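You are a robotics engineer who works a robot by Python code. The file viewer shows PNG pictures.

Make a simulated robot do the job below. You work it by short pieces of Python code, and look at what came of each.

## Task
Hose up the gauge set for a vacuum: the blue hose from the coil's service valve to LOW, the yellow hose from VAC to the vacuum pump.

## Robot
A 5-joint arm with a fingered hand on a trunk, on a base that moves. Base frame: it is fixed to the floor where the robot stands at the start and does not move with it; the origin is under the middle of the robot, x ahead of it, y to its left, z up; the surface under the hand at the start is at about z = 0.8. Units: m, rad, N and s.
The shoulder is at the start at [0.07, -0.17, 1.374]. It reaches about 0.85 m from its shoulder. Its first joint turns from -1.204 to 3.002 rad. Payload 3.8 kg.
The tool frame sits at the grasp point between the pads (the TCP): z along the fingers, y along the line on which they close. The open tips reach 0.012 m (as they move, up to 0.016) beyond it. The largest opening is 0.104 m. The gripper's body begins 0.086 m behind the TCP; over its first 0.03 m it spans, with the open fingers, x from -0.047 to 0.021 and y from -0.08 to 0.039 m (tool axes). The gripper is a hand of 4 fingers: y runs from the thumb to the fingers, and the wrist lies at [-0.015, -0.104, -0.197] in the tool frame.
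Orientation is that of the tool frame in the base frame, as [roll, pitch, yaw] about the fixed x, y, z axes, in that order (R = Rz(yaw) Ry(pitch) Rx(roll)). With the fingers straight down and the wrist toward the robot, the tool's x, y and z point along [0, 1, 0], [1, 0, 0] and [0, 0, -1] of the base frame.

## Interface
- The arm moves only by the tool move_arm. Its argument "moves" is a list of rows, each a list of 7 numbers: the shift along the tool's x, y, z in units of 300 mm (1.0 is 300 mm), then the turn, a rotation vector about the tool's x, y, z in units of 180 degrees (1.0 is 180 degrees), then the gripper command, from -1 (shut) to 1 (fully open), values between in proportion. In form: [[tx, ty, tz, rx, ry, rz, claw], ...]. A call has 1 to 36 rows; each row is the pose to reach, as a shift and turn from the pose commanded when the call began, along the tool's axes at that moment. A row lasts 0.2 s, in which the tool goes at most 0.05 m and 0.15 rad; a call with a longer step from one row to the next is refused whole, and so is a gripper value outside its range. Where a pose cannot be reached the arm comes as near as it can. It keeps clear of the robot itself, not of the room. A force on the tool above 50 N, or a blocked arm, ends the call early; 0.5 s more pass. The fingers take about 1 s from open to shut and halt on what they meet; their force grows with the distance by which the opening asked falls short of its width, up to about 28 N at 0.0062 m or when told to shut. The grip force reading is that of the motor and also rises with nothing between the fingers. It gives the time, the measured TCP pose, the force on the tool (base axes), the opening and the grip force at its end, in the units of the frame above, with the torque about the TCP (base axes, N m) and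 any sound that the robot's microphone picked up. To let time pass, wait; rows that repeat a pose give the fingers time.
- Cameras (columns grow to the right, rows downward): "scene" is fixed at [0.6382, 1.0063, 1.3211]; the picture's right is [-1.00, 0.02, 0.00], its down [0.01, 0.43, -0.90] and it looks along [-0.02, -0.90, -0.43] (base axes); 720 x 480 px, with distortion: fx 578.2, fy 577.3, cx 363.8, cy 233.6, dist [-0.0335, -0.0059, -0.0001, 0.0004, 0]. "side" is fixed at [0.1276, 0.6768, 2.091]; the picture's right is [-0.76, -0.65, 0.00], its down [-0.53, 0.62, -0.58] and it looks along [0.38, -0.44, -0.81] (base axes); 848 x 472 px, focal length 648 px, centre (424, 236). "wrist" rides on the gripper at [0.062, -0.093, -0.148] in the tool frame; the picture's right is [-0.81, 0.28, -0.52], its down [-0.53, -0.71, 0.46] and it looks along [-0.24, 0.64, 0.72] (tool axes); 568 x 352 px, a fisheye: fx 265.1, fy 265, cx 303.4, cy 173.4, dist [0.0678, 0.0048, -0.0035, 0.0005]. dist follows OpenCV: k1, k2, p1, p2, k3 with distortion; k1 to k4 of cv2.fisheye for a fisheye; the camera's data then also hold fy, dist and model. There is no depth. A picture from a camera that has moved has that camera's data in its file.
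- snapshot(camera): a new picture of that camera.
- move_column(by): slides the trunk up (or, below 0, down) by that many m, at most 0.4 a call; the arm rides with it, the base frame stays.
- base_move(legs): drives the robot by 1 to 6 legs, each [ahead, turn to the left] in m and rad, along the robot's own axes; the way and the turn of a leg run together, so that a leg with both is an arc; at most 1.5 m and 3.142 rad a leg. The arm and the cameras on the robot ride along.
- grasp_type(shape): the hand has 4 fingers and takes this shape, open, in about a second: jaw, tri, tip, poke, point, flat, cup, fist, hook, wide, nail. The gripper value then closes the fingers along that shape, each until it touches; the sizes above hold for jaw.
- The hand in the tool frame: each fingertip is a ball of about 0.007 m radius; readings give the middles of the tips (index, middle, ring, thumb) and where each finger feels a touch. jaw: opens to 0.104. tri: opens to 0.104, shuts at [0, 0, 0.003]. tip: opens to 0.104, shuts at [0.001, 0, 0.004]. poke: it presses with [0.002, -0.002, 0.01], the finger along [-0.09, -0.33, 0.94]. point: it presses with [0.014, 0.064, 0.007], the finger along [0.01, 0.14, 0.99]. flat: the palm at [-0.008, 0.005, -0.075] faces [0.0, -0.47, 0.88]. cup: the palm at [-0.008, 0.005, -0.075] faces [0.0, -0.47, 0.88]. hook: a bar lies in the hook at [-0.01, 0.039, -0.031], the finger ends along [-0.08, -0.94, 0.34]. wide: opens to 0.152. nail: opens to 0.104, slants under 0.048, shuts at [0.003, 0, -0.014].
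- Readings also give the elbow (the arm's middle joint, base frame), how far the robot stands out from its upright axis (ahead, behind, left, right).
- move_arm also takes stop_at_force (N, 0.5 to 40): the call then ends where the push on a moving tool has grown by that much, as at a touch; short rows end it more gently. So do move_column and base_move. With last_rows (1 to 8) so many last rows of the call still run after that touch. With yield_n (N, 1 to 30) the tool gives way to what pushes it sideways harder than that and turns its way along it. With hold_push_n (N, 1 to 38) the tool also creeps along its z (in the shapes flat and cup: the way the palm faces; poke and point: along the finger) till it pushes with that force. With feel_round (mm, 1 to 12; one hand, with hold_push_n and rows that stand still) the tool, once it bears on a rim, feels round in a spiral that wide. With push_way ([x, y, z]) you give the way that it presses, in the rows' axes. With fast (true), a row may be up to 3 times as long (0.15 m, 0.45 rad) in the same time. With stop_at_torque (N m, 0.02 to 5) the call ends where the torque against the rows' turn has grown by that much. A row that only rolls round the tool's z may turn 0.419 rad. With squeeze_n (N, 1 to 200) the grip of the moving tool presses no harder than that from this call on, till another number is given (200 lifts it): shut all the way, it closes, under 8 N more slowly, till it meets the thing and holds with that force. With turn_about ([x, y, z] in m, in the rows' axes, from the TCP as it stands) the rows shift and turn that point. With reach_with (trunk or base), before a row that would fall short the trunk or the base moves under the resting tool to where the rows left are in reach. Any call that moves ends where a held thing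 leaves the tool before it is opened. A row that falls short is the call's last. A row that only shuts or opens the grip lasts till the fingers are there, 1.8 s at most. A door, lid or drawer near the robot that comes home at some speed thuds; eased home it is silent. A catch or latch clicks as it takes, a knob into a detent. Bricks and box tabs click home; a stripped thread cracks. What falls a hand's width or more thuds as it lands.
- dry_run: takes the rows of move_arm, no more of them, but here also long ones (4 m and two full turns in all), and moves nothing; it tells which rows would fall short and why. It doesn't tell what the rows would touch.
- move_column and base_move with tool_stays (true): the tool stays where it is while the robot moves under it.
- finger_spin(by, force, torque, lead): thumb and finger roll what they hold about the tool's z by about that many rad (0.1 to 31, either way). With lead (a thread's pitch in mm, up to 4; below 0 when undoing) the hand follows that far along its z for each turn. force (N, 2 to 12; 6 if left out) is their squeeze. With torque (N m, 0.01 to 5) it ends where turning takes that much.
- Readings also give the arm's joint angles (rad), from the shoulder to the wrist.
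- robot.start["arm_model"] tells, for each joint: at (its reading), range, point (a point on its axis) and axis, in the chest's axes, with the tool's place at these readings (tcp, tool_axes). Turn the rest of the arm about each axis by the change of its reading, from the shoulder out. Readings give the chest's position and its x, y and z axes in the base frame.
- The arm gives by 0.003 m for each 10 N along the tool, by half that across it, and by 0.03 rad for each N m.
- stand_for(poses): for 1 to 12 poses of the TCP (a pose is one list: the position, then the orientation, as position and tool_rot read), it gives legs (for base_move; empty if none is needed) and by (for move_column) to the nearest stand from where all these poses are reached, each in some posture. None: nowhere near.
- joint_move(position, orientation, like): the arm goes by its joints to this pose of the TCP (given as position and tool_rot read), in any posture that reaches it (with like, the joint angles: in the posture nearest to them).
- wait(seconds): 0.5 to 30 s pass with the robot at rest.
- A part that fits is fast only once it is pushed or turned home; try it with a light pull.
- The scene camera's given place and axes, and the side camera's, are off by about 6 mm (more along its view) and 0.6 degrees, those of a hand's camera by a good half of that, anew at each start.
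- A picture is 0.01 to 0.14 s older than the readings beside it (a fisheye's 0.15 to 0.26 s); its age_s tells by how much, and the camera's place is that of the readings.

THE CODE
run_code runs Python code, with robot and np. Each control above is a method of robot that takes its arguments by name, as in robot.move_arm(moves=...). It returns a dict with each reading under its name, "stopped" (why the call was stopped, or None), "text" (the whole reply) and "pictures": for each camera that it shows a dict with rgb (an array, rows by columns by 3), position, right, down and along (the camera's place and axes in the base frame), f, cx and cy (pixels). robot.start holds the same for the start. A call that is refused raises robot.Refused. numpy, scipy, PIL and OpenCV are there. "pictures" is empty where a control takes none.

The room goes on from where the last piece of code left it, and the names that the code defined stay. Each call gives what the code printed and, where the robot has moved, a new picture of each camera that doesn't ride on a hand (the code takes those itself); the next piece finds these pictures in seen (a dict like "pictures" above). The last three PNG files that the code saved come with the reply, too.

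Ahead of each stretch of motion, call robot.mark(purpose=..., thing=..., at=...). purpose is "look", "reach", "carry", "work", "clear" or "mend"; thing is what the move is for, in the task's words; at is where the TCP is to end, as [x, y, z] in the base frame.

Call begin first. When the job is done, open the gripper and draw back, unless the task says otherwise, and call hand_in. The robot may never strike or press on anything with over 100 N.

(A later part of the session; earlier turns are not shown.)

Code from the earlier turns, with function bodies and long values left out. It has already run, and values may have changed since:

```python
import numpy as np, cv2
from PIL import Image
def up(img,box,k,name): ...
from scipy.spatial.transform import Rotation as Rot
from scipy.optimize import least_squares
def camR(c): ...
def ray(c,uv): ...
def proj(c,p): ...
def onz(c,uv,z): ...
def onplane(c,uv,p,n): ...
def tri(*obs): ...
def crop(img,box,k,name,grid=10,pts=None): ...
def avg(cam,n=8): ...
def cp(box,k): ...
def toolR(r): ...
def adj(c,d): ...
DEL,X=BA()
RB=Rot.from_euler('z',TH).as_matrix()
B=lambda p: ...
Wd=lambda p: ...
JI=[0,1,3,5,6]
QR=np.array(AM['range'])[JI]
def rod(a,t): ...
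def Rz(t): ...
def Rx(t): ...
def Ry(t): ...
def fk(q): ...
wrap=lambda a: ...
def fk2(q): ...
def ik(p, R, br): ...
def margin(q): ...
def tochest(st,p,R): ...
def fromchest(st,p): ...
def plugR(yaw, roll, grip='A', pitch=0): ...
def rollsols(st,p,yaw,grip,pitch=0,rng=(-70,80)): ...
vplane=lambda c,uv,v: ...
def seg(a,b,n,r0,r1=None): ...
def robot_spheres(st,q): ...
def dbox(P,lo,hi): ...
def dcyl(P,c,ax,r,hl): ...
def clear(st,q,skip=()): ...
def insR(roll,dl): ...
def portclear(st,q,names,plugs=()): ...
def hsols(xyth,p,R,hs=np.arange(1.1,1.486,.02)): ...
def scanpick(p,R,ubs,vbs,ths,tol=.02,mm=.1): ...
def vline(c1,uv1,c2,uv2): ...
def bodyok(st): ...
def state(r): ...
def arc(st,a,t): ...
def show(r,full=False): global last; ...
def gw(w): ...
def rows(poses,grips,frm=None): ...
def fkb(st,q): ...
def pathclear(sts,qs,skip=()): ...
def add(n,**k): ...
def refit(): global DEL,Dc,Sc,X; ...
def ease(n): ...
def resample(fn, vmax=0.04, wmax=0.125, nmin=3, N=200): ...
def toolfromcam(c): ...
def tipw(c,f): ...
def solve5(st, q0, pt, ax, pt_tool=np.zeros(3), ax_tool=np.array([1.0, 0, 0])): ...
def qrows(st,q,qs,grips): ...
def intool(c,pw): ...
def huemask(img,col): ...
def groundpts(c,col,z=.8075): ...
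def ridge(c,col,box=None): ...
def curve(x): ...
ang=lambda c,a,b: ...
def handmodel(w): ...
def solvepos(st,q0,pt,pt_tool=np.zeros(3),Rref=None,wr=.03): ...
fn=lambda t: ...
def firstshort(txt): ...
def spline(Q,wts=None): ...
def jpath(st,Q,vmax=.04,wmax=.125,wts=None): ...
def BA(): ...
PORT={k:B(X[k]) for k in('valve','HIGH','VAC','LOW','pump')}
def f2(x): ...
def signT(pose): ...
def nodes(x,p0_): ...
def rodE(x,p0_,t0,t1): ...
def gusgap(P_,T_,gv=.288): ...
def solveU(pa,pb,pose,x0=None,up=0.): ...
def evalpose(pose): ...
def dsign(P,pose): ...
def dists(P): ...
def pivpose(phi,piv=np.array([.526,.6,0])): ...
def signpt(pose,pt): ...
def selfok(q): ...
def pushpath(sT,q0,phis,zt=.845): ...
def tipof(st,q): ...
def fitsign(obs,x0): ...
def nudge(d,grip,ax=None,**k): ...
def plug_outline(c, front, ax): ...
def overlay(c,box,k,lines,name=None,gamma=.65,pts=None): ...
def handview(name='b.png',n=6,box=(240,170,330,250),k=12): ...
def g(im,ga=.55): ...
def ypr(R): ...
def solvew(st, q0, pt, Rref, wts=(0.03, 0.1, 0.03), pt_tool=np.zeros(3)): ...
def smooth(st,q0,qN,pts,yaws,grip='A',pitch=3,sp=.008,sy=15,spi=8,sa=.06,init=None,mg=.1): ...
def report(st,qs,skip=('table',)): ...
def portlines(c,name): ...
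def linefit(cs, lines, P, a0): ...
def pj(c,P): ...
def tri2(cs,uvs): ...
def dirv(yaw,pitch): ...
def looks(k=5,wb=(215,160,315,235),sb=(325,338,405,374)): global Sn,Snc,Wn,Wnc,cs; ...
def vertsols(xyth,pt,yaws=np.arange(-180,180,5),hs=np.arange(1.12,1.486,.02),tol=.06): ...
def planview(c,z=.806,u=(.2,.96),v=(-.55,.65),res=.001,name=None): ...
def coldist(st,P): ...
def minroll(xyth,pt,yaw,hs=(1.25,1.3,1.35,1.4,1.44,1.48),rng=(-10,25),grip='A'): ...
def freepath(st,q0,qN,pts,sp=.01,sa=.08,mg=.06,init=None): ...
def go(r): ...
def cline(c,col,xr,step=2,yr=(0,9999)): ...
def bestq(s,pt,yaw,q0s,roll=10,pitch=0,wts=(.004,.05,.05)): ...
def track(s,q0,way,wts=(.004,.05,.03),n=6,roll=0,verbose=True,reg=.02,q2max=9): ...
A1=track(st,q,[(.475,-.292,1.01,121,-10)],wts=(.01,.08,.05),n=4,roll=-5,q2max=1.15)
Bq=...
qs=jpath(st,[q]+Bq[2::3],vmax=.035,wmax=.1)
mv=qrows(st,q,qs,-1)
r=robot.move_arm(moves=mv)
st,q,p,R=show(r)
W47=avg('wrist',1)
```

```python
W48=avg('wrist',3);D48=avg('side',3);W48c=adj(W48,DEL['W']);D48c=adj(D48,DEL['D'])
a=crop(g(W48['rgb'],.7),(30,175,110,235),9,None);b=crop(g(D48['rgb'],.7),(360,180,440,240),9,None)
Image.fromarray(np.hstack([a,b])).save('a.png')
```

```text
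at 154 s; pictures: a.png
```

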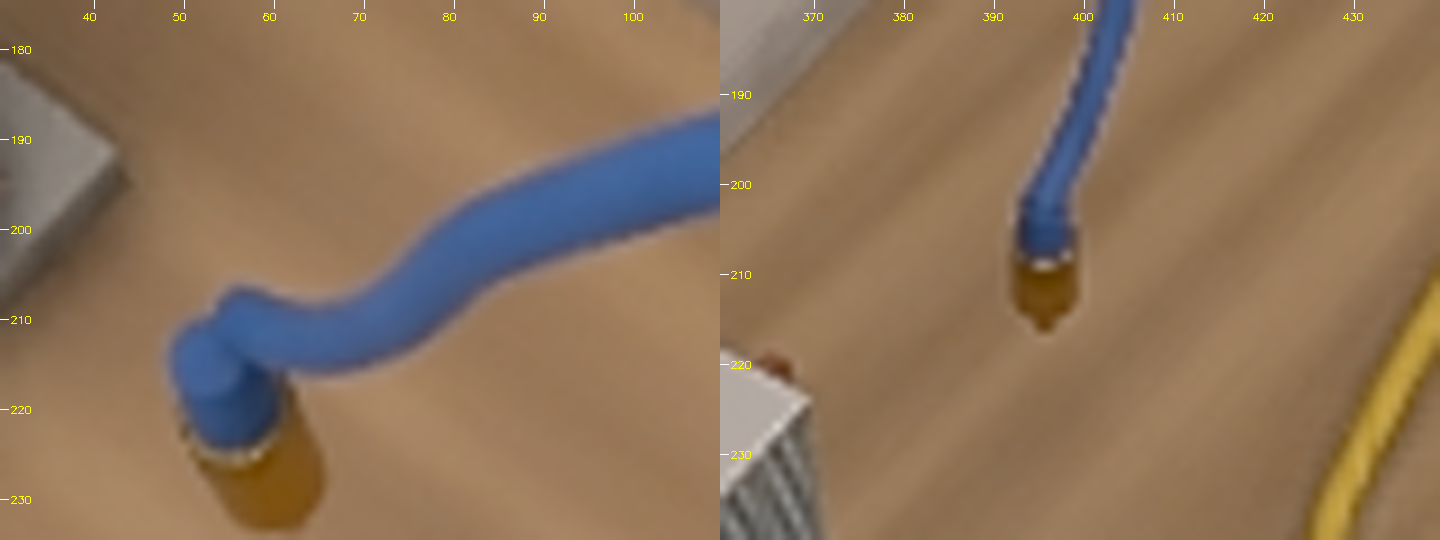

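```python
st,q,p,R=state(last)
Fp,e=tri2([D48c,W48c],[(395.7,203),(54.5,213)]);print('F pivot',Fp,e,Fp-p)
sl=(*st[:3],st[3]-.10)
for hh,way in((st[3]-.085,[(.825,-.375,1.0,88,2),(.835,-.41,.92,88,2),(.84,-.44,.83,88,0)]),):
    s=(*st[:3],hh);print(fkb(s,q)[0])
    Bq=track(s,q,way,wts=(.015,.08,.05),n=6,roll=-4,reg=.03)
```

```text
F pivot [ 0.7794 -0.0794  0.9213] [ 0.27  0.15  0.07 -0.16] [-0.0284  0.2335 -0.1978]
[ 0.8077 -0.3153  1.0364]
[-1.11  2.04  1.37 -0.27  2.65] [ 0.807 -0.336  1.033] [88.  4.  8.] self 1.99 {}
[-1.11  2.01  1.35 -0.27  2.64] [ 0.806 -0.357  1.03 ] [86.  4.  8.] self 1.96 {}
[-1.11  1.97  1.33 -0.27  2.63] [ 0.804 -0.377  1.027] [84.  4.  9.] self 1.92 {}
[-1.11  1.94  1.34 -0.27  2.63] [ 0.795 -0.39   1.018] [82.  5.  8.] self 1.89 {}
[-1.11  1.9   1.34 -0.27  2.64] [ 0.785 -0.403  1.01 ] [80.  6.  7.] self 1.85 {}
[-1.11  1.87  1.34 -0.27  2.64] [ 0.775 -0.415  1.002] [78.  6.  6.] self 1.82 {}
[-1.11  1.83  1.35 -0.28  2.64] [ 0.764 -0.426  0.993] [76.  7.  5.] self 1.78 {}
[-1.11  1.79  1.36 -0.28  2.64] [ 0.752 -0.436  0.984] [75.  8.  4.] self 1.74 {}
[-1.11  1.76  1.36 -0.28  2.64] [ 0.741 -0.447  0.976] [73.  8.  3.] self 1.71 {'comp': 0.068}
at 154 s; pictures: none, as the robot has not moved
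```

```python
def track(s,q0,way,wts=(.004,.05,.03),n=6,roll=0,verbose=True,reg=.02,q2max=9,mg=.04):
    qq=np.array(q0,float);out=[];p0,R0=fkb(s,qq);a0=ypr(R0);cur=np.r_[p0,a0[0],a0[1]]
    for w in way:
        w=np.array(w,float);w[3]=cur[3]+(w[3]-cur[3]+180)%360-180
        for t in np.linspace(0,1,n+1)[1:]:
            g_=cur+(w-cur)*t;Rr=plugR(np.radians(g_[3]),np.radians(roll),'A',np.radians(g_[4]));qp=qq.copy()
            def res(x):
                p_,R_=fkb(s,x);return np.r_[(p_-g_[:3])/.01,np.array(wts)*30*Rot.from_matrix(Rr.T@R_).as_rotvec(),reg*9*(x-qp),5*max(0,x[1]-q2max),200*np.maximum(0,QR[:,0]+mg-x),200*np.maximum(0,x-QR[:,1]+mg),50*min(0,selfok(x)-.04)]
            qq=least_squares(res,qq,method='lm').x;out.append(qq)
        cur=w
    if verbose: report(s,out[1::2])
    return out
s=(*st[:3],st[3]-.075)
Bq=track(s,q,[(.835,-.375,1.0,88,2),(.84,-.42,.92,88,2),(.845,-.45,.83,88,0)],wts=(.015,.08,.05),n=6,roll=-4,reg=.03)
```

```text
[-1.11  2.04  1.37 -0.27  2.65] [ 0.807 -0.337  1.043] [88.  4.  8.] self 1.99 {}
[-1.11  2.01  1.35 -0.27  2.65] [ 0.807 -0.358  1.04 ] [86.  4.  9.] self 1.96 {}
[-1.11  1.97  1.33 -0.27  2.64] [ 0.806 -0.378  1.037] [84.  4.  9.] self 1.92 {}
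[-1.11  1.93  1.33 -0.27  2.65] [ 0.795 -0.394  1.028] [81.  5.  8.] self 1.88 {}
[-1.11  1.89  1.33 -0.27  2.65] [ 0.785 -0.409  1.019] [79.  6.  7.] self 1.84 {}
[-1.11  1.85  1.33 -0.27  2.65] [ 0.774 -0.424  1.01 ] [77.  7.  6.] self 1.80 {}
[-1.11  1.82  1.34 -0.28  2.65] [ 0.762 -0.435  1.001] [75.  7.  5.] self 1.77 {}
[-1.11  1.78  1.35 -0.28  2.65] [ 0.751 -0.445  0.993] [73.  8.  4.] self 1.73 {}
[-1.11  1.75  1.35 -0.28  2.65] [ 0.74  -0.455  0.985] [72.  8.  3.] self 1.70 {'comp': 0.069}
at 154 s; pictures: none, as the robot has not moved
```

```python
st,q,p,R=go(robot.base_move(legs=[[.05,float(np.radians(-2))]]))
st,q,p,R=go(robot.move_column(by=-.095))
pm,Rm=fkb(st,q);a=ypr(Rm)
Bq=track(st,q,[(pm[0]-.002,pm[1]-.06,pm[2]-.008,a[0]-5,a[1])],wts=(.015,.08,.05),n=4,roll=-8,reg=.03)
st,q,p,R=go(robot.move_arm(moves=qrows(st,q,Bq[1::2],-1)))
print(pathclear([(*st[:3],h) for h in np.linspace(st[3],st[3]-(p[2]-.828),8)],[q]*8))
W49=avg('wrist',2);Image.fromarray(cv2.resize(g(W49['rgb'],.8),None,fx=2,fy=2,interpolation=cv2.INTER_CUBIC)).save('c.png')
```

```text
t 155.8 stopped None | base [ 0.0834 -0.1171] hd 34.9 h 1.4811 q [-1.114  2.084  1.384 -0.271  2.665]
  tcp [ 0.8412 -0.3124  1.1185] x [0.0411 0.9966 0.0719] y [ 0.9899 -0.0504  0.1329] F [ 0.   0.  -1.3] M [-0.0431 -0.0253  0.    ] w 0.0 gf 15.1
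   fingertips: [[0.0111, 0.0056, 0.0047], [-0.0089, 0.006, 0.004], [-0.025, -0.0048, -0.0651], [0.0, -0.0151, 0.0048]]
   stops so far: 1
t 157.6 stopped None | base [ 0.0832 -0.1158] hd 34.9 h 1.3850 q [-1.112  2.082  1.386 -0.272  2.663]
  tcp [ 0.8405 -0.3103  1.0252] x [0.0401 0.9965 0.0729] y [ 0.9896 -0.0497  0.1348] F [-0.7295 -0.2188 -1.3   ] M [-0.0221 -0.0176 -0.04  ] w 0.0 gf 15.5
   fingertips: [[0.0111, 0.0056, 0.0047], [-0.0089, 0.006, 0.004], [-0.025, -0.0048, -0.0651], [0.0, -0.0151, 0.0048]]
   stops so far: 1
[-1.11  2.03  1.35 -0.25  2.64] [ 0.838 -0.341  1.021] [86.  4.  8.] self 1.98 {'wall': 0.063}
[-1.11  1.98  1.32 -0.25  2.63] [ 0.837 -0.371  1.017] [83.  4.  8.] self 1.93 {'wall': 0.066}
t 158.6 stopped None | base [ 0.0836 -0.1162] hd 34.8 h 1.3850 q [-1.127  1.995  1.302 -0.241  2.653]
  tcp [ 0.8412 -0.3712  1.0165] x [0.1316 0.9892 0.065 ] y [ 0.98   -0.1397  0.1418] F [-0.9936  0.1132 -1.9   ] M [-0.0386  0.0145  0.03  ] w 0.0 gf 14.8
   fingertips: [[0.0111, 0.0056, 0.0047], [-0.0089, 0.006, 0.004], [-0.025, -0.0048, -0.0651], [0.0, -0.0151, 0.0048]]
   joints allow a turn about the tool's z of: [0.0, 0.0]
   stops so far: 1
{'wall': 0.061, 'table': 0.015}
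at 159 s; pictures: scene, side, c.png
```

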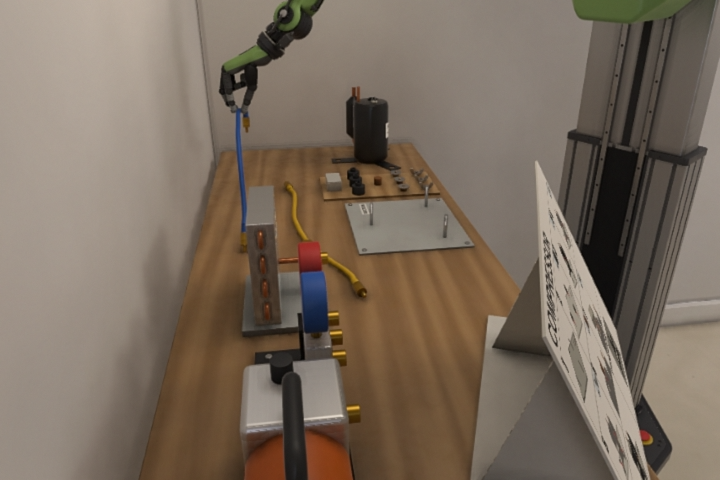

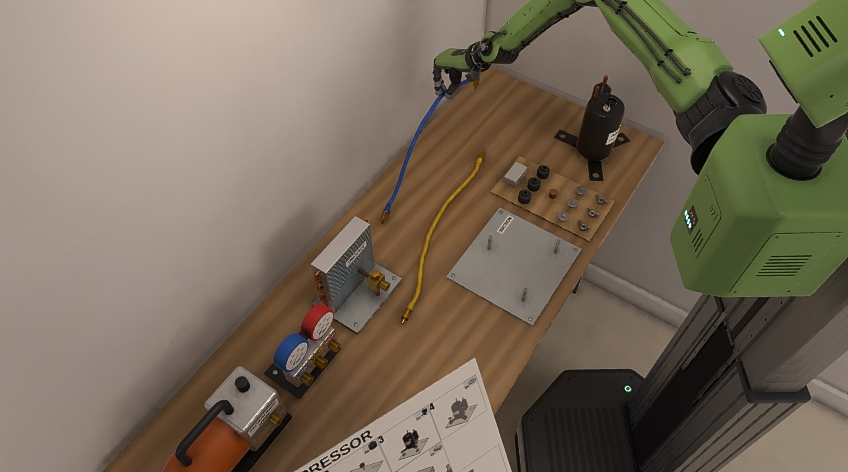

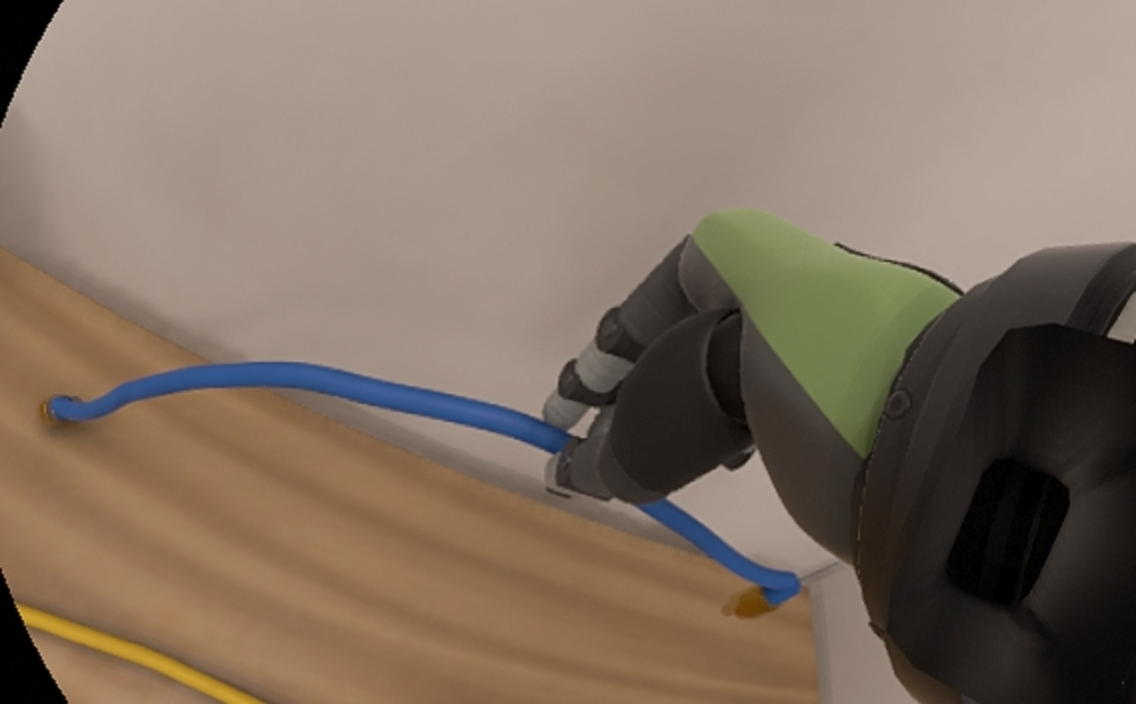

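```python
st,q,p,R=go(robot.move_column(by=-.192))
D50=avg('side',3);D50c=adj(D50,DEL['D']);planview(D50c,u=(.55,.96),v=(-.75,.15),res=.0007,name='a.png')
```

```text
t 164.3 stopped None | base [ 0.0832 -0.1147] hd 34.9 h 1.1945 q [-1.136  2.002  1.3   -0.241  2.662]
  tcp [ 0.8409 -0.3697  0.8264] x [0.1316 0.9893 0.063 ] y [ 0.98   -0.1394  0.1418] F [ 0.8288  0.2075 -0.6   ] M [-0.0133 -0.0287 -0.01  ] w 0.0 gf 15.0
   fingertips: [[0.0111, 0.0056, 0.0047], [-0.009, 0.0049, 0.0043], [-0.025, -0.0048, -0.0651], [0.0, -0.0162, 0.0056]]
   stops so far: 1
at 164 s; pictures: scene, side, a.png
```

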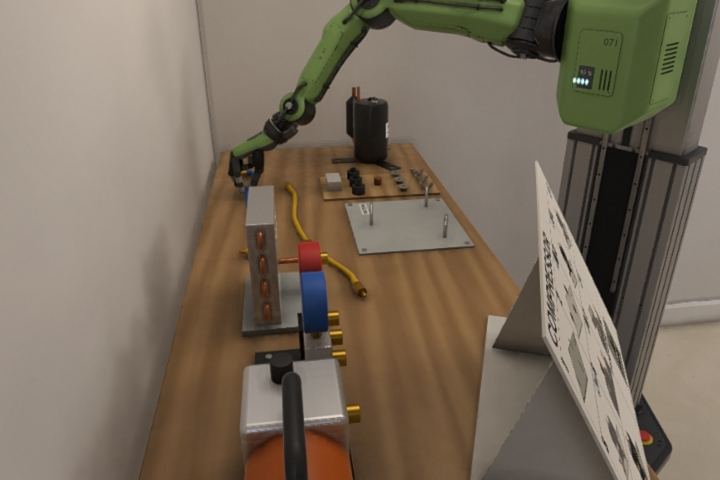

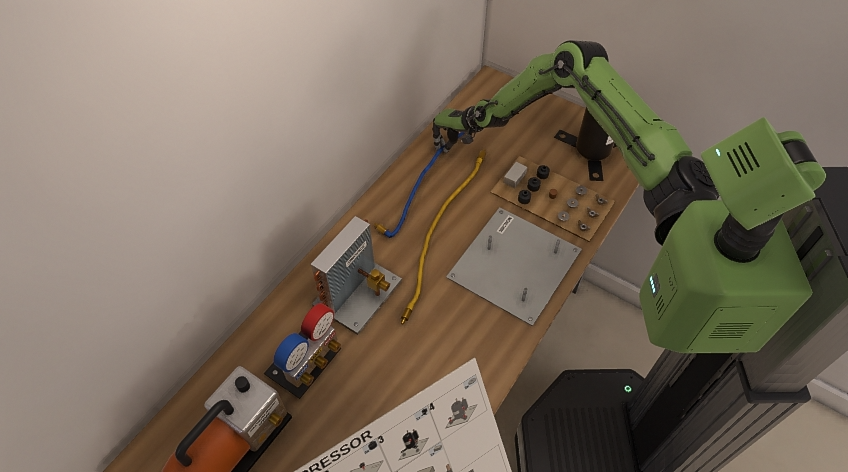

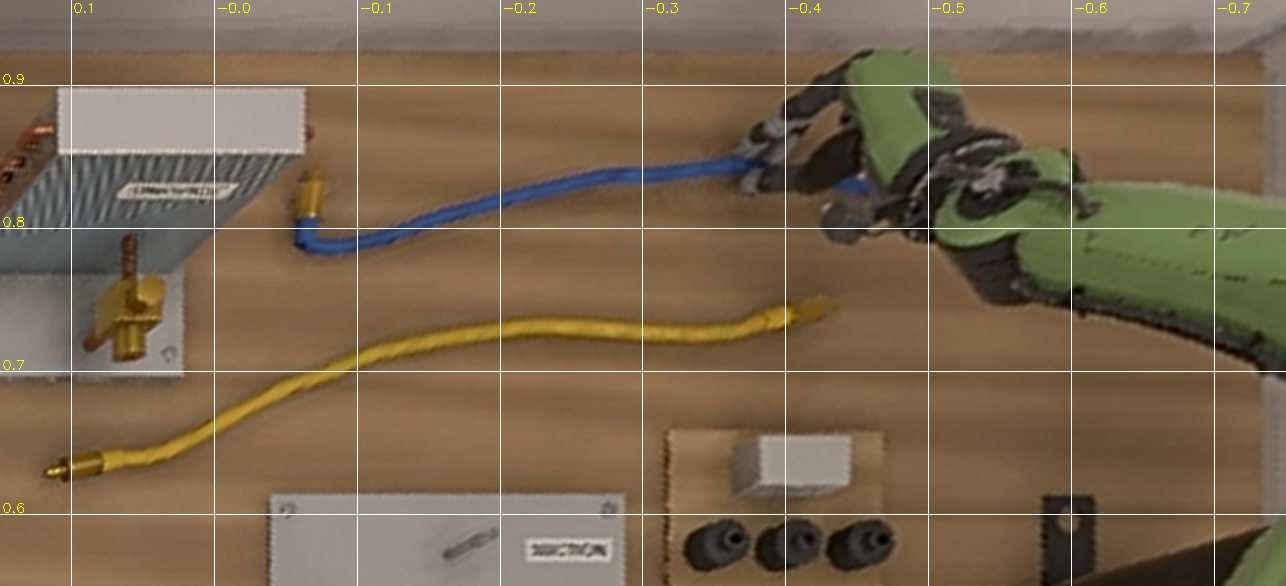

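```python
st,q,p,R=state(last);pm,Rm=fkb(st,q);a=ypr(Rm)
Bq=track(st,q,[(pm[0]-.005,pm[1]-.08,pm[2]-.004,a[0]-6,a[1])],wts=(.015,.08,.05),n=6,roll=-8,reg=.03)
c_=pathclear([st]*6,Bq);print(c_);assert c_.get('comp',1)>.02 and c_['table']>.004
st,q,p,R=go(robot.move_arm(moves=qrows(st,q,Bq[1::2],-1)))
D51=avg('side',3);D51c=adj(D51,DEL['D']);planview(D51c,u=(.55,.96),v=(-.75,.15),res=.0007,name='a.png')
```

```text
[-1.11  1.94  1.3  -0.27  2.62] [ 0.838 -0.395  0.826] [80.  4. 10.] self 1.89 {'wall': 0.067}
[-1.11  1.9   1.26 -0.27  2.62] [ 0.837 -0.422  0.825] [78.  3. 10.] self 1.85 {'wall': 0.07, 'comp': 0.063}
[-1.11  1.86  1.23 -0.26  2.61] [ 0.834 -0.449  0.824] [75.  3. 11.] self 1.81 {'wall': 0.074, 'comp': 0.045}
{'wall': 0.066, 'comp': 0.045, 'table': 0.008}
t 165.4 stopped None | base [ 0.0828 -0.1156] hd 34.9 h 1.1937 q [-1.096  1.852  1.232 -0.258  2.595]
  tcp [ 0.8356 -0.4498  0.8234] x [0.2501 0.9662 0.062 ] y [ 0.9466 -0.2574  0.194 ] F [ 0.1648 -0.3207 -0.4   ] M [-0.0099  0.0011  0.04  ] w 0.0 gf 15.1
   fingertips: [[0.0108, 0.0038, 0.0053], [-0.0092, 0.0062, 0.0037], [-0.025, -0.0048, -0.0651], [0.0, -0.0162, 0.0056]]
   joints allow a turn about the tool's z of: [0.0, 0.0]
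   stops so far: 1
at 166 s; pictures: scene, side, a.png
```

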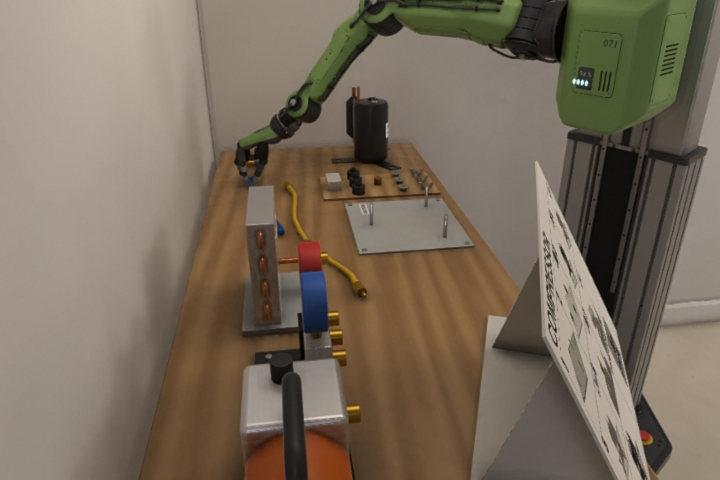

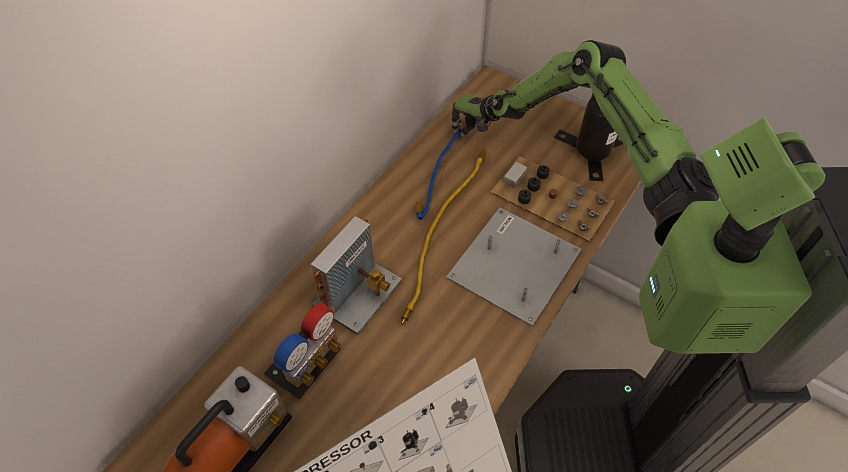

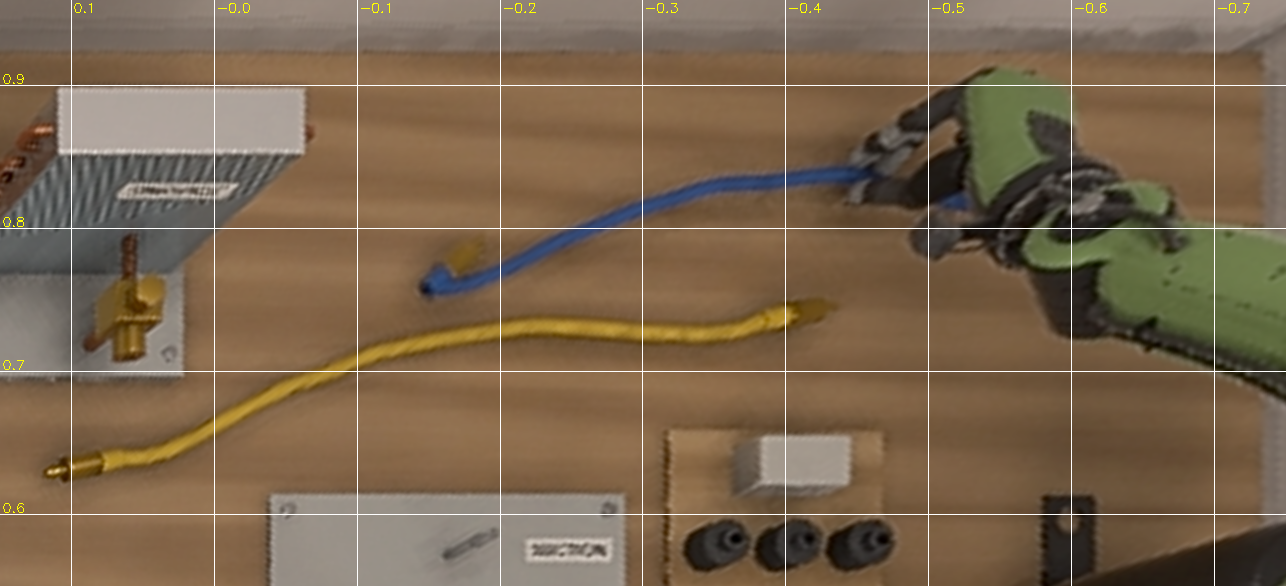

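```python
st,q,p,R=state(last)
way=[(.84,-.41,.95,80,4),(.845,-.33,1.09,84,4),(.845,-.33,1.05,84,4),(.845,-.385,1.005,84,4),(.845,-.42,.96,83,4),(.843,-.45,.91,82,4),(.84,-.468,.86,80,3),(.836,-.475,.826,76,3)]
Bq=track(st,q,way,wts=(.015,.08,.05),n=4,roll=-8,reg=.02)
```

```text
[-0.65  1.57  1.56 -0.85  2.15] [ 0.838 -0.43   0.887] [68.  3. 30.] self 1.54 {'wall': 0.079, 'comp': 0.061}
[-0.56  1.61  1.7  -1.17  2.17] [ 0.84 -0.41  0.95] [61.  5. 39.] self 1.57 {'wall': 0.078}
[-0.38  1.61  1.83 -1.32  2.04] [ 0.843 -0.37   1.02 ] [62.  6. 44.] self 1.63 {'wall': 0.076}
[-0.17  1.57  1.92 -1.35  1.83] [ 0.845 -0.33   1.09 ] [67.  7. 47.] self 1.71 {'wall': 0.075}
[-0.21  1.57  1.91 -1.32  1.85] [ 0.845 -0.33   1.07 ] [67.  6. 46.] self 1.71 {'wall': 0.074}
[-0.26  1.57  1.9  -1.28  1.88] [ 0.845 -0.33   1.05 ] [69.  6. 44.] self 1.71 {'wall': 0.074}
[-0.34  1.59  1.85 -1.29  1.98] [ 0.845 -0.357  1.027] [64.  6. 43.] self 1.65 {'wall': 0.074}
[-0.43  1.61  1.79 -1.29  2.08] [ 0.845 -0.385  1.005] [61.  6. 43.] self 1.60 {'wall': 0.074}
[-0.49  1.61  1.74 -1.25  2.14] [ 0.845 -0.402  0.982] [60.  6. 42.] self 1.58 {'wall': 0.073}
[-0.55  1.61  1.68 -1.19  2.18] [ 0.845 -0.42   0.96 ] [59.  6. 40.] self 1.58 {'wall': 0.073}
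[-0.6   1.6   1.62 -1.09  2.2 ] [ 0.844 -0.435  0.935] [60.  5. 38.] self 1.57 {'wall': 0.073, 'comp': 0.08}
[-0.64  1.59  1.56 -0.97  2.2 ] [ 0.844 -0.45   0.91 ] [62.  4. 34.] self 1.55 {'wall': 0.074, 'comp': 0.065}
[-0.67  1.57  1.48 -0.81  2.16] [ 0.842 -0.459  0.885] [66.  2. 30.] self 1.53 {'wall': 0.074, 'comp': 0.05}
[-0.71  1.57  1.37 -0.55  2.13] [ 0.84  -0.468  0.86 ] [73.  2. 24.] self 1.53 {'wall': 0.075, 'comp': 0.03}
[-0.93  1.72  1.21 -0.23  2.35] [ 0.838 -0.471  0.843] [79.  3. 15.] self 1.67 {'wall': 0.071, 'comp': 0.018}
[-1.11  1.84  1.18 -0.23  2.59] [ 0.835 -0.475  0.827] [74.  2. 12.] self 1.79 {'wall': 0.073, 'comp': 0.028}
at 166 s; pictures: none, as the robot has not moved
```

```python
st,q,p,R=state(last)
for S_ in((.227,.035,58),(.21,.06,55),(.2,.08,50),(.2,.1,45),(.22,.05,50),(.15,.05,50),(.15,.0,58)):
    s=(S_[0],S_[1],np.radians(S_[2]));print(S_,'body %.3f'%bodyok(s))
    for nm,pt,yaw in(('pinch',(.787,-.228,.8145),112),('grasp',(.83,-.11,.8135),90)):
        a=minroll(s,pt,yaw,hs=np.arange(1.24,1.481,.02),rng=(-10,15));print('   ',nm,None if a is None else ('roll %.0f'%np.degrees(a[0]),round(float(a[1]),2),a[2].round(2),pathclear([(*s,a[1])],[a[2]],skip=('table',))))
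    for h in(1.42,1.48):
        for yaw in(0,-8):
            for br,r0,qq in rollsols((*s,h),PORT['LOW']-[.017,0,0],np.radians(yaw),'A'):
                print('    LOW',h,yaw,'roll %.0f'%np.degrees(r0),qq.round(2),'self %.2f'%selfok(qq),pathclear([(*s,h)],[qq],skip=('table',)),'port %.3f'%portclear((*s,h),qq,['VAC','pump']))
```

```text
(0.227, 0.035, 58) body 0.056
    pinch ('roll 1', 1.46, array([-0.63,  0.77,  0.72,  0.32,  1.22]), {})
    grasp ('roll 0', 1.38, array([-0.81,  1.01,  1.46, -0.54,  1.81]), {'coil': 0.056, 'wall': 0.065})
    LOW 1.42 0 roll 30 [ 0.31  0.07  1.31 -1.72  2.56] self 0.21 {'gauge': 0.015, 'pump': 0.046} port -0.000
    LOW 1.42 -8 roll 29 [ 0.33  0.06  1.29 -1.74  2.7 ] self 0.20 {'gauge': 0.017, 'pump': 0.044} port 0.005
    LOW 1.48 0 roll 31 [ 0.34  0.06  1.06 -1.49  2.56] self 0.20 {'gauge': 0.015, 'pump': 0.046} port -0.001
    LOW 1.48 -8 roll 30 [ 0.35  0.05  1.04 -1.5   2.7 ] self 0.19 {'gauge': 0.018, 'pump': 0.045} port 0.004
(0.21, 0.06, 55) body 0.078
    pinch ('roll 1', 1.42, array([-0.74,  0.89,  0.85,  0.29,  1.32]), {})
    grasp ('roll -0', 1.34, array([-0.95,  1.22,  1.53, -0.51,  2.02]), {'coil': 0.056, 'wall': 0.065})
    LOW 1.42 0 roll 30 [ 0.31  0.07  1.32 -1.72  2.51] self 0.21 {'sign': 0.074, 'gauge': 0.015, 'pump': 0.046} port -0.000
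    LOW 1.42 -8 roll 30 [ 0.32  0.07  1.3  -1.74  2.65] self 0.21 {'sign': 0.071, 'gauge': 0.017, 'pump': 0.044} port 0.005
    LOW 1.48 0 roll 31 [ 0.34  0.07  1.06 -1.48  2.51] self 0.21 {'gauge': 0.015, 'pump': 0.046} port -0.001
    LOW 1.48 -8 roll 30 [ 0.35  0.06  1.05 -1.5   2.65] self 0.20 {'gauge': 0.018, 'pump': 0.045} port 0.004
(0.2, 0.08, 50) body 0.096
    pinch ('roll 1', 1.38, array([-0.82,  1.03,  1.  ,  0.25,  1.41]), {})
    grasp ('roll -3', 1.32, array([-0.91,  1.27,  1.55, -0.52,  1.97]), {'coil': 0.059, 'wall': 0.067})
    LOW 1.42 0 roll 34 [ 0.3   0.04  1.33 -1.67  2.43] self 0.18 {'sign': 0.062, 'gauge': 0.015, 'pump': 0.046} port -0.001
    LOW 1.42 -8 roll 34 [ 0.3   0.03  1.33 -1.68  2.57] self 0.17 {'sign': 0.059, 'gauge': 0.018, 'pump': 0.045} port 0.004
    LOW 1.48 0 roll 34 [ 0.33  0.04  1.07 -1.44  2.43] self 0.18 {'gauge': 0.015, 'pump': 0.046} port -0.002
    LOW 1.48 -8 roll 34 [ 0.33  0.03  1.08 -1.45  2.57] self 0.17 {'gauge': 0.019, 'pump': 0.045} port 0.004
(0.2, 0.1, 45) body 0.106
    pinch ('roll -1', 1.36, array([-0.82,  1.09,  1.05,  0.25,  1.4 ]), {})
    grasp ('roll -4', 1.3, array([-0.88,  1.32,  1.6 , -0.53,  1.93]), {'coil': 0.062, 'wall': 0.068})
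    LOW 1.42 0 roll 37 [ 0.27 -0.    1.37 -1.63  2.36] self 0.14 {'sign': 0.052, 'gauge': 0.015, 'pump': 0.047} port -0.002
    LOW 1.42 -8 roll 38 [ 0.26 -0.01  1.38 -1.63  2.5 ] self 0.13 {'sign': 0.049, 'gauge': 0.019, 'pump': 0.046} port 0.004
    LOW 1.48 0 roll 37 [ 0.3  -0.    1.11 -1.41  2.36] self 0.14 {'sign': 0.075, 'gauge': 0.015, 'pump': 0.047} port -0.002
    LOW 1.48 -8 roll 38 [ 0.29 -0.01  1.13 -1.4   2.5 ] self 0.13 {'sign': 0.072, 'gauge': 0.019, 'pump': 0.046} port 0.004
(0.22, 0.05, 50) body 0.076
    pinch ('roll 1', 1.4, array([-0.8 ,  0.97,  1.1 ,  0.13,  1.35]), {})
    grasp ('roll -2', 1.48, array([-0.27,  0.65,  0.91, -0.28,  1.17]), {'coil': 0.059, 'wall': 0.067})
    LOW 1.42 0 roll 38 [ 0.29 -0.01  1.34 -1.61  2.45] self 0.13 {'sign': 0.077, 'gauge': 0.015, 'pump': 0.047} port -0.002
    LOW 1.42 -8 roll 39 [ 0.27 -0.02  1.36 -1.6   2.59] self 0.12 {'sign': 0.073, 'gauge': 0.02, 'pump': 0.046} port 0.004
    LOW 1.48 0 roll 38 [ 0.32 -0.01  1.07 -1.38  2.45] self 0.13 {'gauge': 0.015, 'pump': 0.047} port -0.002
    LOW 1.48 -8 roll 39 [ 0.31 -0.02  1.09 -1.37  2.59] self 0.12 {'gauge': 0.02, 'pump': 0.046} port 0.004
(0.15, 0.05, 50) body 0.146
    pinch ('roll -0', 1.34, array([-0.85,  1.16,  1.07,  0.18,  1.55]), {})
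    grasp ('roll -8', 1.46, array([-0.06,  0.67,  0.65, -0.13,  1.08]), {'coil': 0.067, 'wall': 0.071})
    LOW 1.42 0 roll 32 [ 0.51  0.06  1.   -1.57  2.41] self 0.21 {'sign': 0.062, 'gauge': 0.015, 'pump': 0.046} port -0.001
    LOW 1.42 -8 roll 32 [ 0.51  0.06  0.99 -1.58  2.55] self 0.20 {'sign': 0.06, 'gauge': 0.018, 'pump': 0.045} port 0.005
    LOW 1.48 0 roll 33 [ 0.59  0.06  0.63 -1.28  2.41] self 0.24 {'gauge': 0.015, 'pump': 0.046} port -0.001
    LOW 1.48 -8 roll 32 [ 0.6   0.05  0.62 -1.29  2.55] self 0.23 {'gauge': 0.018, 'pump': 0.045} port 0.004
(0.15, 0.0, 58) body 0.133
    pinch ('roll 0', 1.38, array([-0.8 ,  1.03,  1.  ,  0.15,  1.51]), {})
    grasp ('roll -5', 1.48, array([-0.05,  0.66,  0.52, -0.11,  1.17]), {'coil': 0.063, 'wall': 0.069})
    LOW 1.42 0 roll 27 [ 0.63  0.13  0.78 -1.55  2.5 ] self 0.32 {'gauge': 0.015, 'pump': 0.046} port 0.000
    LOW 1.42 -8 roll 26 [ 0.67  0.12  0.71 -1.55  2.64] self 0.33 {'gauge': 0.017, 'pump': 0.044} port 0.005
at 166 s; pictures: none, as the robot has not moved
```

```python
st,q,p,R=state(last)
LEG=(.222,np.radians(28));sA=(*st[:3],1.46);sB=arc(sA,*LEG);print(sB,bodyok(sB))
a=minroll(sB[:3],(.787,-.228,.8145),112,hs=np.arange(1.24,1.481,.01),rng=(-10,15));print(a)
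print(minroll(sB[:3],(.83,-.11,.8135),90,hs=np.arange(1.24,1.481,.01),rng=(-10,15)))
qM=solvew(sB,np.array([-.9,.8,1.5,-.5,1.6]),np.array([.715,-.10,.915]),plugR(np.radians(105),np.radians(10),'A',0),wts=(.005,.03,.02))
report(sB,[qM]);report(sA,[qM])
print(pathclear([arc(sA,LEG[0]*a_,LEG[1]*a_) for a_ in np.linspace(0,1,12)],[qM]*12))
p0=fkb(sA,q)[0];p1=fkb(sA,qM)[0]
pts=np.array([(.77,-.39,1.07),(.70,-.35,1.04),(.63,-.34,1.0),(.56,-.36,.96),(.50,-.41,.93)])
Q=freepath(sA,q,qM,pts,sp=.02)
qsM=jpath(sA,Q,vmax=.045,wmax=.14);report(sA,qsM,skip=())
print(robot.dry_run(moves=qrows(sA,q,qsM,gw(.022)))['text'])
```

```text
(np.float64(0.22747372135350033), np.float64(0.04988728748066559), np.float64(1.0969636976150212), 1.46) 0.04789741880055082
(np.float64(0.03856478901067522), np.float64(1.4600000000000002), array([-0.6313,  0.7372,  0.5228,  0.4621,  1.2657]))
(np.float64(0.027263309231734128), np.float64(1.4800000000000002), array([-0.5088,  0.7242,  0.8894, -0.2103,  1.5163]))
[-1.12  1.06  1.87 -0.96  1.92] [ 0.715 -0.1    0.915] [ 93. -13.  -7.] self 1.01 {}
[-1.12  1.06  1.87 -0.96  1.92] [ 0.443 -0.477  0.915] [ 65. -13.  -7.] self 1.01 {'comp': 0.004, 'parts': 0.062}
{'comp': 0.004, 'parts': 0.049}
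[-1.08  1.84  1.27 -0.27  2.58] [ 0.825 -0.439  1.084] [76.  4. 10.] self 1.79 {}
[-1.05  1.8   1.37 -0.31  2.53] [ 0.802 -0.415  1.07 ] [78.  6.  8.] self 1.75 {}
[-1.01  1.76  1.48 -0.35  2.48] [ 0.774 -0.388  1.055] [79.  8.  6.] self 1.71 {}
[-0.99  1.71  1.58 -0.39  2.43] [ 0.742 -0.366  1.04 ] [80.  9.  4.] self 1.66 {}
[-0.98  1.65  1.67 -0.44  2.38] [ 0.708 -0.349  1.024] [81. 10.  1.] self 1.60 {}
[-0.99  1.58  1.75 -0.49  2.32] [ 0.671 -0.34   1.008] [81. 11. -1.] self 1.53 {}
[-1.    1.5   1.82 -0.55  2.26] [ 0.633 -0.339  0.991] [80. 10. -3.] self 1.45 {}
[-1.02  1.42  1.87 -0.61  2.2 ] [ 0.596 -0.347  0.974] [78.  9. -5.] self 1.37 {}
[-1.05  1.34  1.9  -0.67  2.14] [ 0.561 -0.363  0.958] [75.  6. -6.] self 1.29 {}
[-1.07  1.26  1.91 -0.74  2.09] [ 0.53  -0.387  0.943] [73.  3. -7.] self 1.21 {}
[-1.09  1.19  1.91 -0.81  2.03] [ 0.502 -0.414  0.932] [70. -2. -7.] self 1.14 {'comp': 0.058, 'parts': 0.079}
[-1.11  1.13  1.89 -0.88  1.98] [ 0.474 -0.444  0.922] [67. -7. -7.] self 1.08 {'comp': 0.034, 'parts': 0.068}
[-1.12  1.08  1.88 -0.94  1.93] [ 0.452 -0.468  0.917] [ 65. -12.  -7.] self 1.03 {'comp': 0.012, 'parts': 0.062}
[-1.12  1.06  1.87 -0.96  1.92] [ 0.443 -0.477  0.915] [ 65. -13.  -7.] self 1.01 {'comp': 0.004, 'parts': 0.062}
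would fall short: row 5, 6, 7 (row 5: the arm can't take that pose from this posture; short by 0.02 m and 0.017 rad; another posture of the arm reaches the last pose; with reach_with the robot looks for a place from which the rows are in reach)
fingertips at the last pose, as now bent (base frame): [[0.501, -0.415, 0.639], [0.496, -0.434, 0.645], [0.495, -0.433, 0.716], [0.479, -0.418, 0.644]]
at 166 s; pictures: scene, side
```

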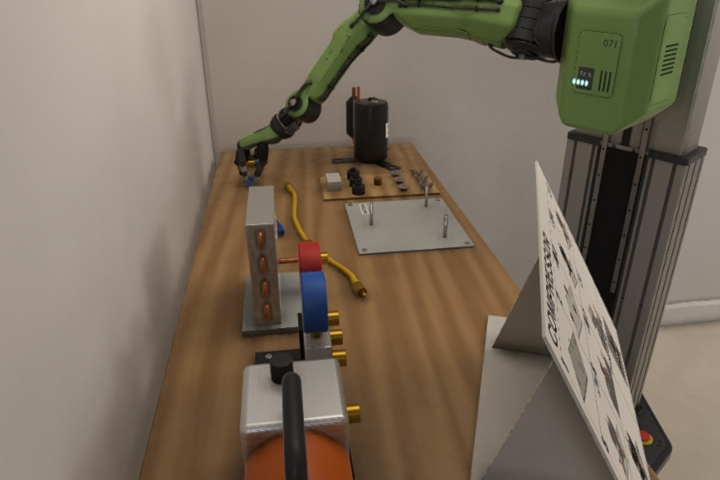

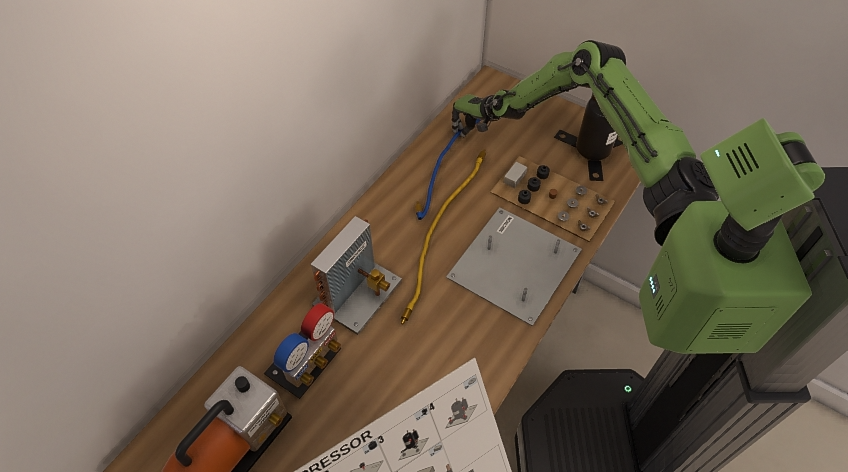

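```python
qM=solvew(sB,np.array([-.9,.8,1.5,-.5,1.6]),np.array([.68,-.025,.92]),plugR(np.radians(100),np.radians(10),'A',0),wts=(.005,.03,.02))
report(sB,[qM]);report(sA,[qM])
print(pathclear([arc(sA,LEG[0]*a_,LEG[1]*a_) for a_ in np.linspace(0,1,12)],[qM]*12))
report(sA,list(np.linspace(q,qM,9)),skip=())
def jmove(st,qt):
    p1,R1=fkb(st,qt);e=Rot.from_matrix(RB@R1).as_euler('xyz')
    like=[0.]*7
    for i,j in enumerate(JI): like[j]=float(qt[i])
    return robot.joint_move(position=[float(x) for x in Wd(p1)],orientation=[float(x) for x in e],like=like)
print(JI,Rot.from_matrix(RB@R).as_euler('xyz'),last['tool_rot'])
```

```text
[-1.12  1.1   1.48  0.34  1.84] [ 0.68  -0.025  0.92 ] [118.  30. -17.] self 1.05 {'coil': 0.042}
[-1.12  1.1   1.48  0.34  1.84] [ 0.447 -0.394  0.92 ] [ 90.  30. -17.] self 1.05 {'comp': 0.021, 'parts': 0.06}
{'coil': 0.042, 'comp': 0.021, 'parts': 0.04}
[-1.1   1.85  1.23 -0.26  2.6 ] [ 0.834 -0.449  1.091] [75.  3. 11.] self 1.80 {'wall': 0.074}
[-1.1   1.76  1.26 -0.18  2.5 ] [ 0.784 -0.464  1.052] [77.  4.  5.] self 1.71 {}
[-1.1   1.66  1.29 -0.11  2.41] [ 0.733 -0.471  1.018] [79.  5. -2.] self 1.61 {}
[-1.11  1.57  1.33 -0.03  2.31] [ 0.681 -0.471  0.989] [80.  7. -7.] self 1.52 {'comp': 0.036}
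[-1.11  1.47  1.36  0.04  2.22] [ 0.629 -0.465  0.964] [ 82.  10. -11.] self 1.42 {'comp': 0.001}
[-1.11  1.38  1.39  0.12  2.12] [ 0.579 -0.454  0.946] [ 84.  14. -15.] self 1.33 {'comp': 0.0}
[-1.12  1.29  1.42  0.19  2.03] [ 0.532 -0.438  0.932] [ 86.  19. -17.] self 1.24 {'comp': 0.003, 'parts': 0.073}
[-1.12  1.19  1.45  0.27  1.93] [ 0.488 -0.418  0.924] [ 88.  25. -17.] self 1.14 {'comp': 0.008, 'parts': 0.064}
[-1.12  1.1   1.48  0.34  1.84] [ 0.447 -0.394  0.92 ] [ 90.  30. -17.] self 1.05 {'comp': 0.021, 'parts': 0.06}
[0, 1, 3, 5, 6] [ 2.946 -0.062  1.431] [2.946, -0.062, 1.431]
at 166 s; pictures: none, as the robot has not moved
```

```python
for pt,yaw in(((.66,.06,.935),95),((.65,.12,.935),95)):
    for q0 in([-.8,.7,1.9,-1.,1.6],):
        qM=solvew(sB,np.array(q0),np.array(pt),plugR(np.radians(yaw),np.radians(10),'A',0),wts=(.005,.03,.02))
        report(sB,[qM])
        print(pathclear([arc(sA,LEG[0]*a_,LEG[1]*a_) for a_ in np.linspace(0,1,12)],[qM]*12))
        report(sA,list(np.linspace(q,qM,9)),skip=())
```

```text
[-0.82  0.79  2.11 -1.16  1.63] [0.66  0.06  0.935] [95.  0. -8.] self 0.74 {'coil': 0.027}
{'coil': 0.027, 'parts': 0.062}
[-1.1   1.85  1.23 -0.26  2.6 ] [ 0.834 -0.449  1.091] [75.  3. 11.] self 1.80 {'wall': 0.074}
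[-1.06  1.72  1.34 -0.37  2.47] [ 0.785 -0.47   1.055] [73.  2. 10.] self 1.67 {}
[-1.03  1.59  1.45 -0.48  2.35] [ 0.733 -0.476  1.021] [71.  1.  8.] self 1.54 {'comp': 0.077}
[-0.99  1.45  1.56 -0.6   2.23] [ 0.681 -0.47   0.99 ] [70.  0.  6.] self 1.40 {'comp': 0.032}
[-0.96  1.32  1.67 -0.71  2.11] [ 0.632 -0.453  0.965] [68. -1.  4.] self 1.27 {'comp': 0.025}
[-0.92  1.19  1.78 -0.82  1.99] [ 0.585 -0.426  0.946] [67. -1.  1.] self 1.14 {'comp': 0.049}
[-0.89  1.05  1.89 -0.94  1.87] [ 0.542 -0.391  0.934] [67. -1. -2.] self 1.01 {}
[-0.85  0.92  2.   -1.05  1.75] [ 0.504 -0.352  0.931] [67. -1. -5.] self 0.88 {'parts': 0.079}
[-0.82  0.79  2.11 -1.16  1.63] [ 0.469 -0.31   0.935] [67.  0. -8.] self 0.74 {'parts': 0.07}
[-0.6   0.59  2.11 -1.33  1.39] [0.65  0.12  0.935] [95. -0. -9.] self 0.55 {'coil': 0.033}
{'coil': 0.033, 'parts': 0.062}
[-1.1   1.85  1.23 -0.26  2.6 ] [ 0.834 -0.449  1.091] [75.  3. 11.] self 1.80 {'wall': 0.074}
[-1.03  1.69  1.34 -0.39  2.44] [ 0.787 -0.476  1.059] [73.  2. 11.] self 1.64 {}
[-0.97  1.54  1.45 -0.53  2.29] [ 0.737 -0.484  1.024] [70.  1. 11.] self 1.49 {'comp': 0.078}
[-0.91  1.38  1.56 -0.66  2.14] [ 0.687 -0.475  0.991] [68. -0.  9.] self 1.33 {'comp': 0.032}
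[-0.85  1.22  1.67 -0.79  1.99] [ 0.639 -0.45   0.963] [66. -1.  7.] self 1.18 {'comp': 0.028}
[-0.79  1.06  1.78 -0.93  1.84] [ 0.595 -0.412  0.941] [65. -2.  4.] self 1.02 {'comp': 0.065}
[-0.72  0.9   1.89 -1.06  1.69] [ 0.555 -0.364  0.929] [65. -2. -0.] self 0.86 {'parts': 0.078}
[-0.66  0.75  2.   -1.19  1.54] [ 0.52  -0.31   0.926] [66. -1. -5.] self 0.71 {'parts': 0.063}
[-0.6   0.59  2.11 -1.33  1.39] [ 0.489 -0.252  0.935] [67. -0. -9.] self 0.55 {'parts': 0.062}
at 166 s; pictures: none, as the robot has not moved
```

```python
qM=solvew(sB,np.array([-.8,.7,1.9,-1.,1.6]),np.array([.655,.04,.935]),plugR(np.radians(97),np.radians(10),'A',0),wts=(.005,.03,.02));report(sB,[qM]);report(sA,[qM])
print(pathclear([arc(sA,LEG[0]*a_,LEG[1]*a_) for a_ in np.linspace(0,1,12)],[qM]*12))
for mid in([-.88,1.62,1.55,-.35,2.2],[-.8,1.55,1.55,-.55,2.15],[-.75,1.5,1.6,-.75,2.1],[-.85,1.5,1.7,-.7,2.2]):
    qsM=jpath(sA,[q,np.array(mid),qM],vmax=.04,wmax=.12)
    print(mid,len(qsM),fkb(sA,np.array(mid))[0].round(3),pathclear([sA]*len(qsM),qsM),robot.dry_run(moves=qrows(sA,q,qsM,gw(.022)))['text'].split('\n')[0][:140])
```

```text
[-0.91  0.86  2.12 -1.08  1.7 ] [0.655 0.04  0.935] [97.  0. -9.] self 0.81 {'coil': 0.038}
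[-0.91  0.86  2.12 -1.08  1.7 ] [ 0.456 -0.325  0.935] [69.  0. -9.] self 0.81 {'parts': 0.077}
{'coil': 0.038, 'parts': 0.062}
[-0.88, 1.62, 1.55, -0.35, 2.2] 14 [ 0.757 -0.37   1.052] {'parts': 0.077} would fall short: row 5, 6 (row 5: the arm can't take that pose from this posture; short by 0.024 m and 0.017 rad; another posture of the ar
[-0.8, 1.55, 1.55, -0.55, 2.15] 14 [ 0.78  -0.406  1.069] {'parts': 0.077} every row is in reach
[-0.75, 1.5, 1.6, -0.75, 2.1] 15 [ 0.779 -0.422  1.078] {'wall': 0.074, 'parts': 0.077} every row is in reach
[-0.85, 1.5, 1.7, -0.7, 2.2] 13 [ 0.727 -0.387  1.038] {'parts': 0.077} would fall short: row 5 (row 5: the arm can't take that pose from this posture; short by 0.018 m and 0.017 rad; another posture of the arm r
at 166 s; pictures: scene, side
```

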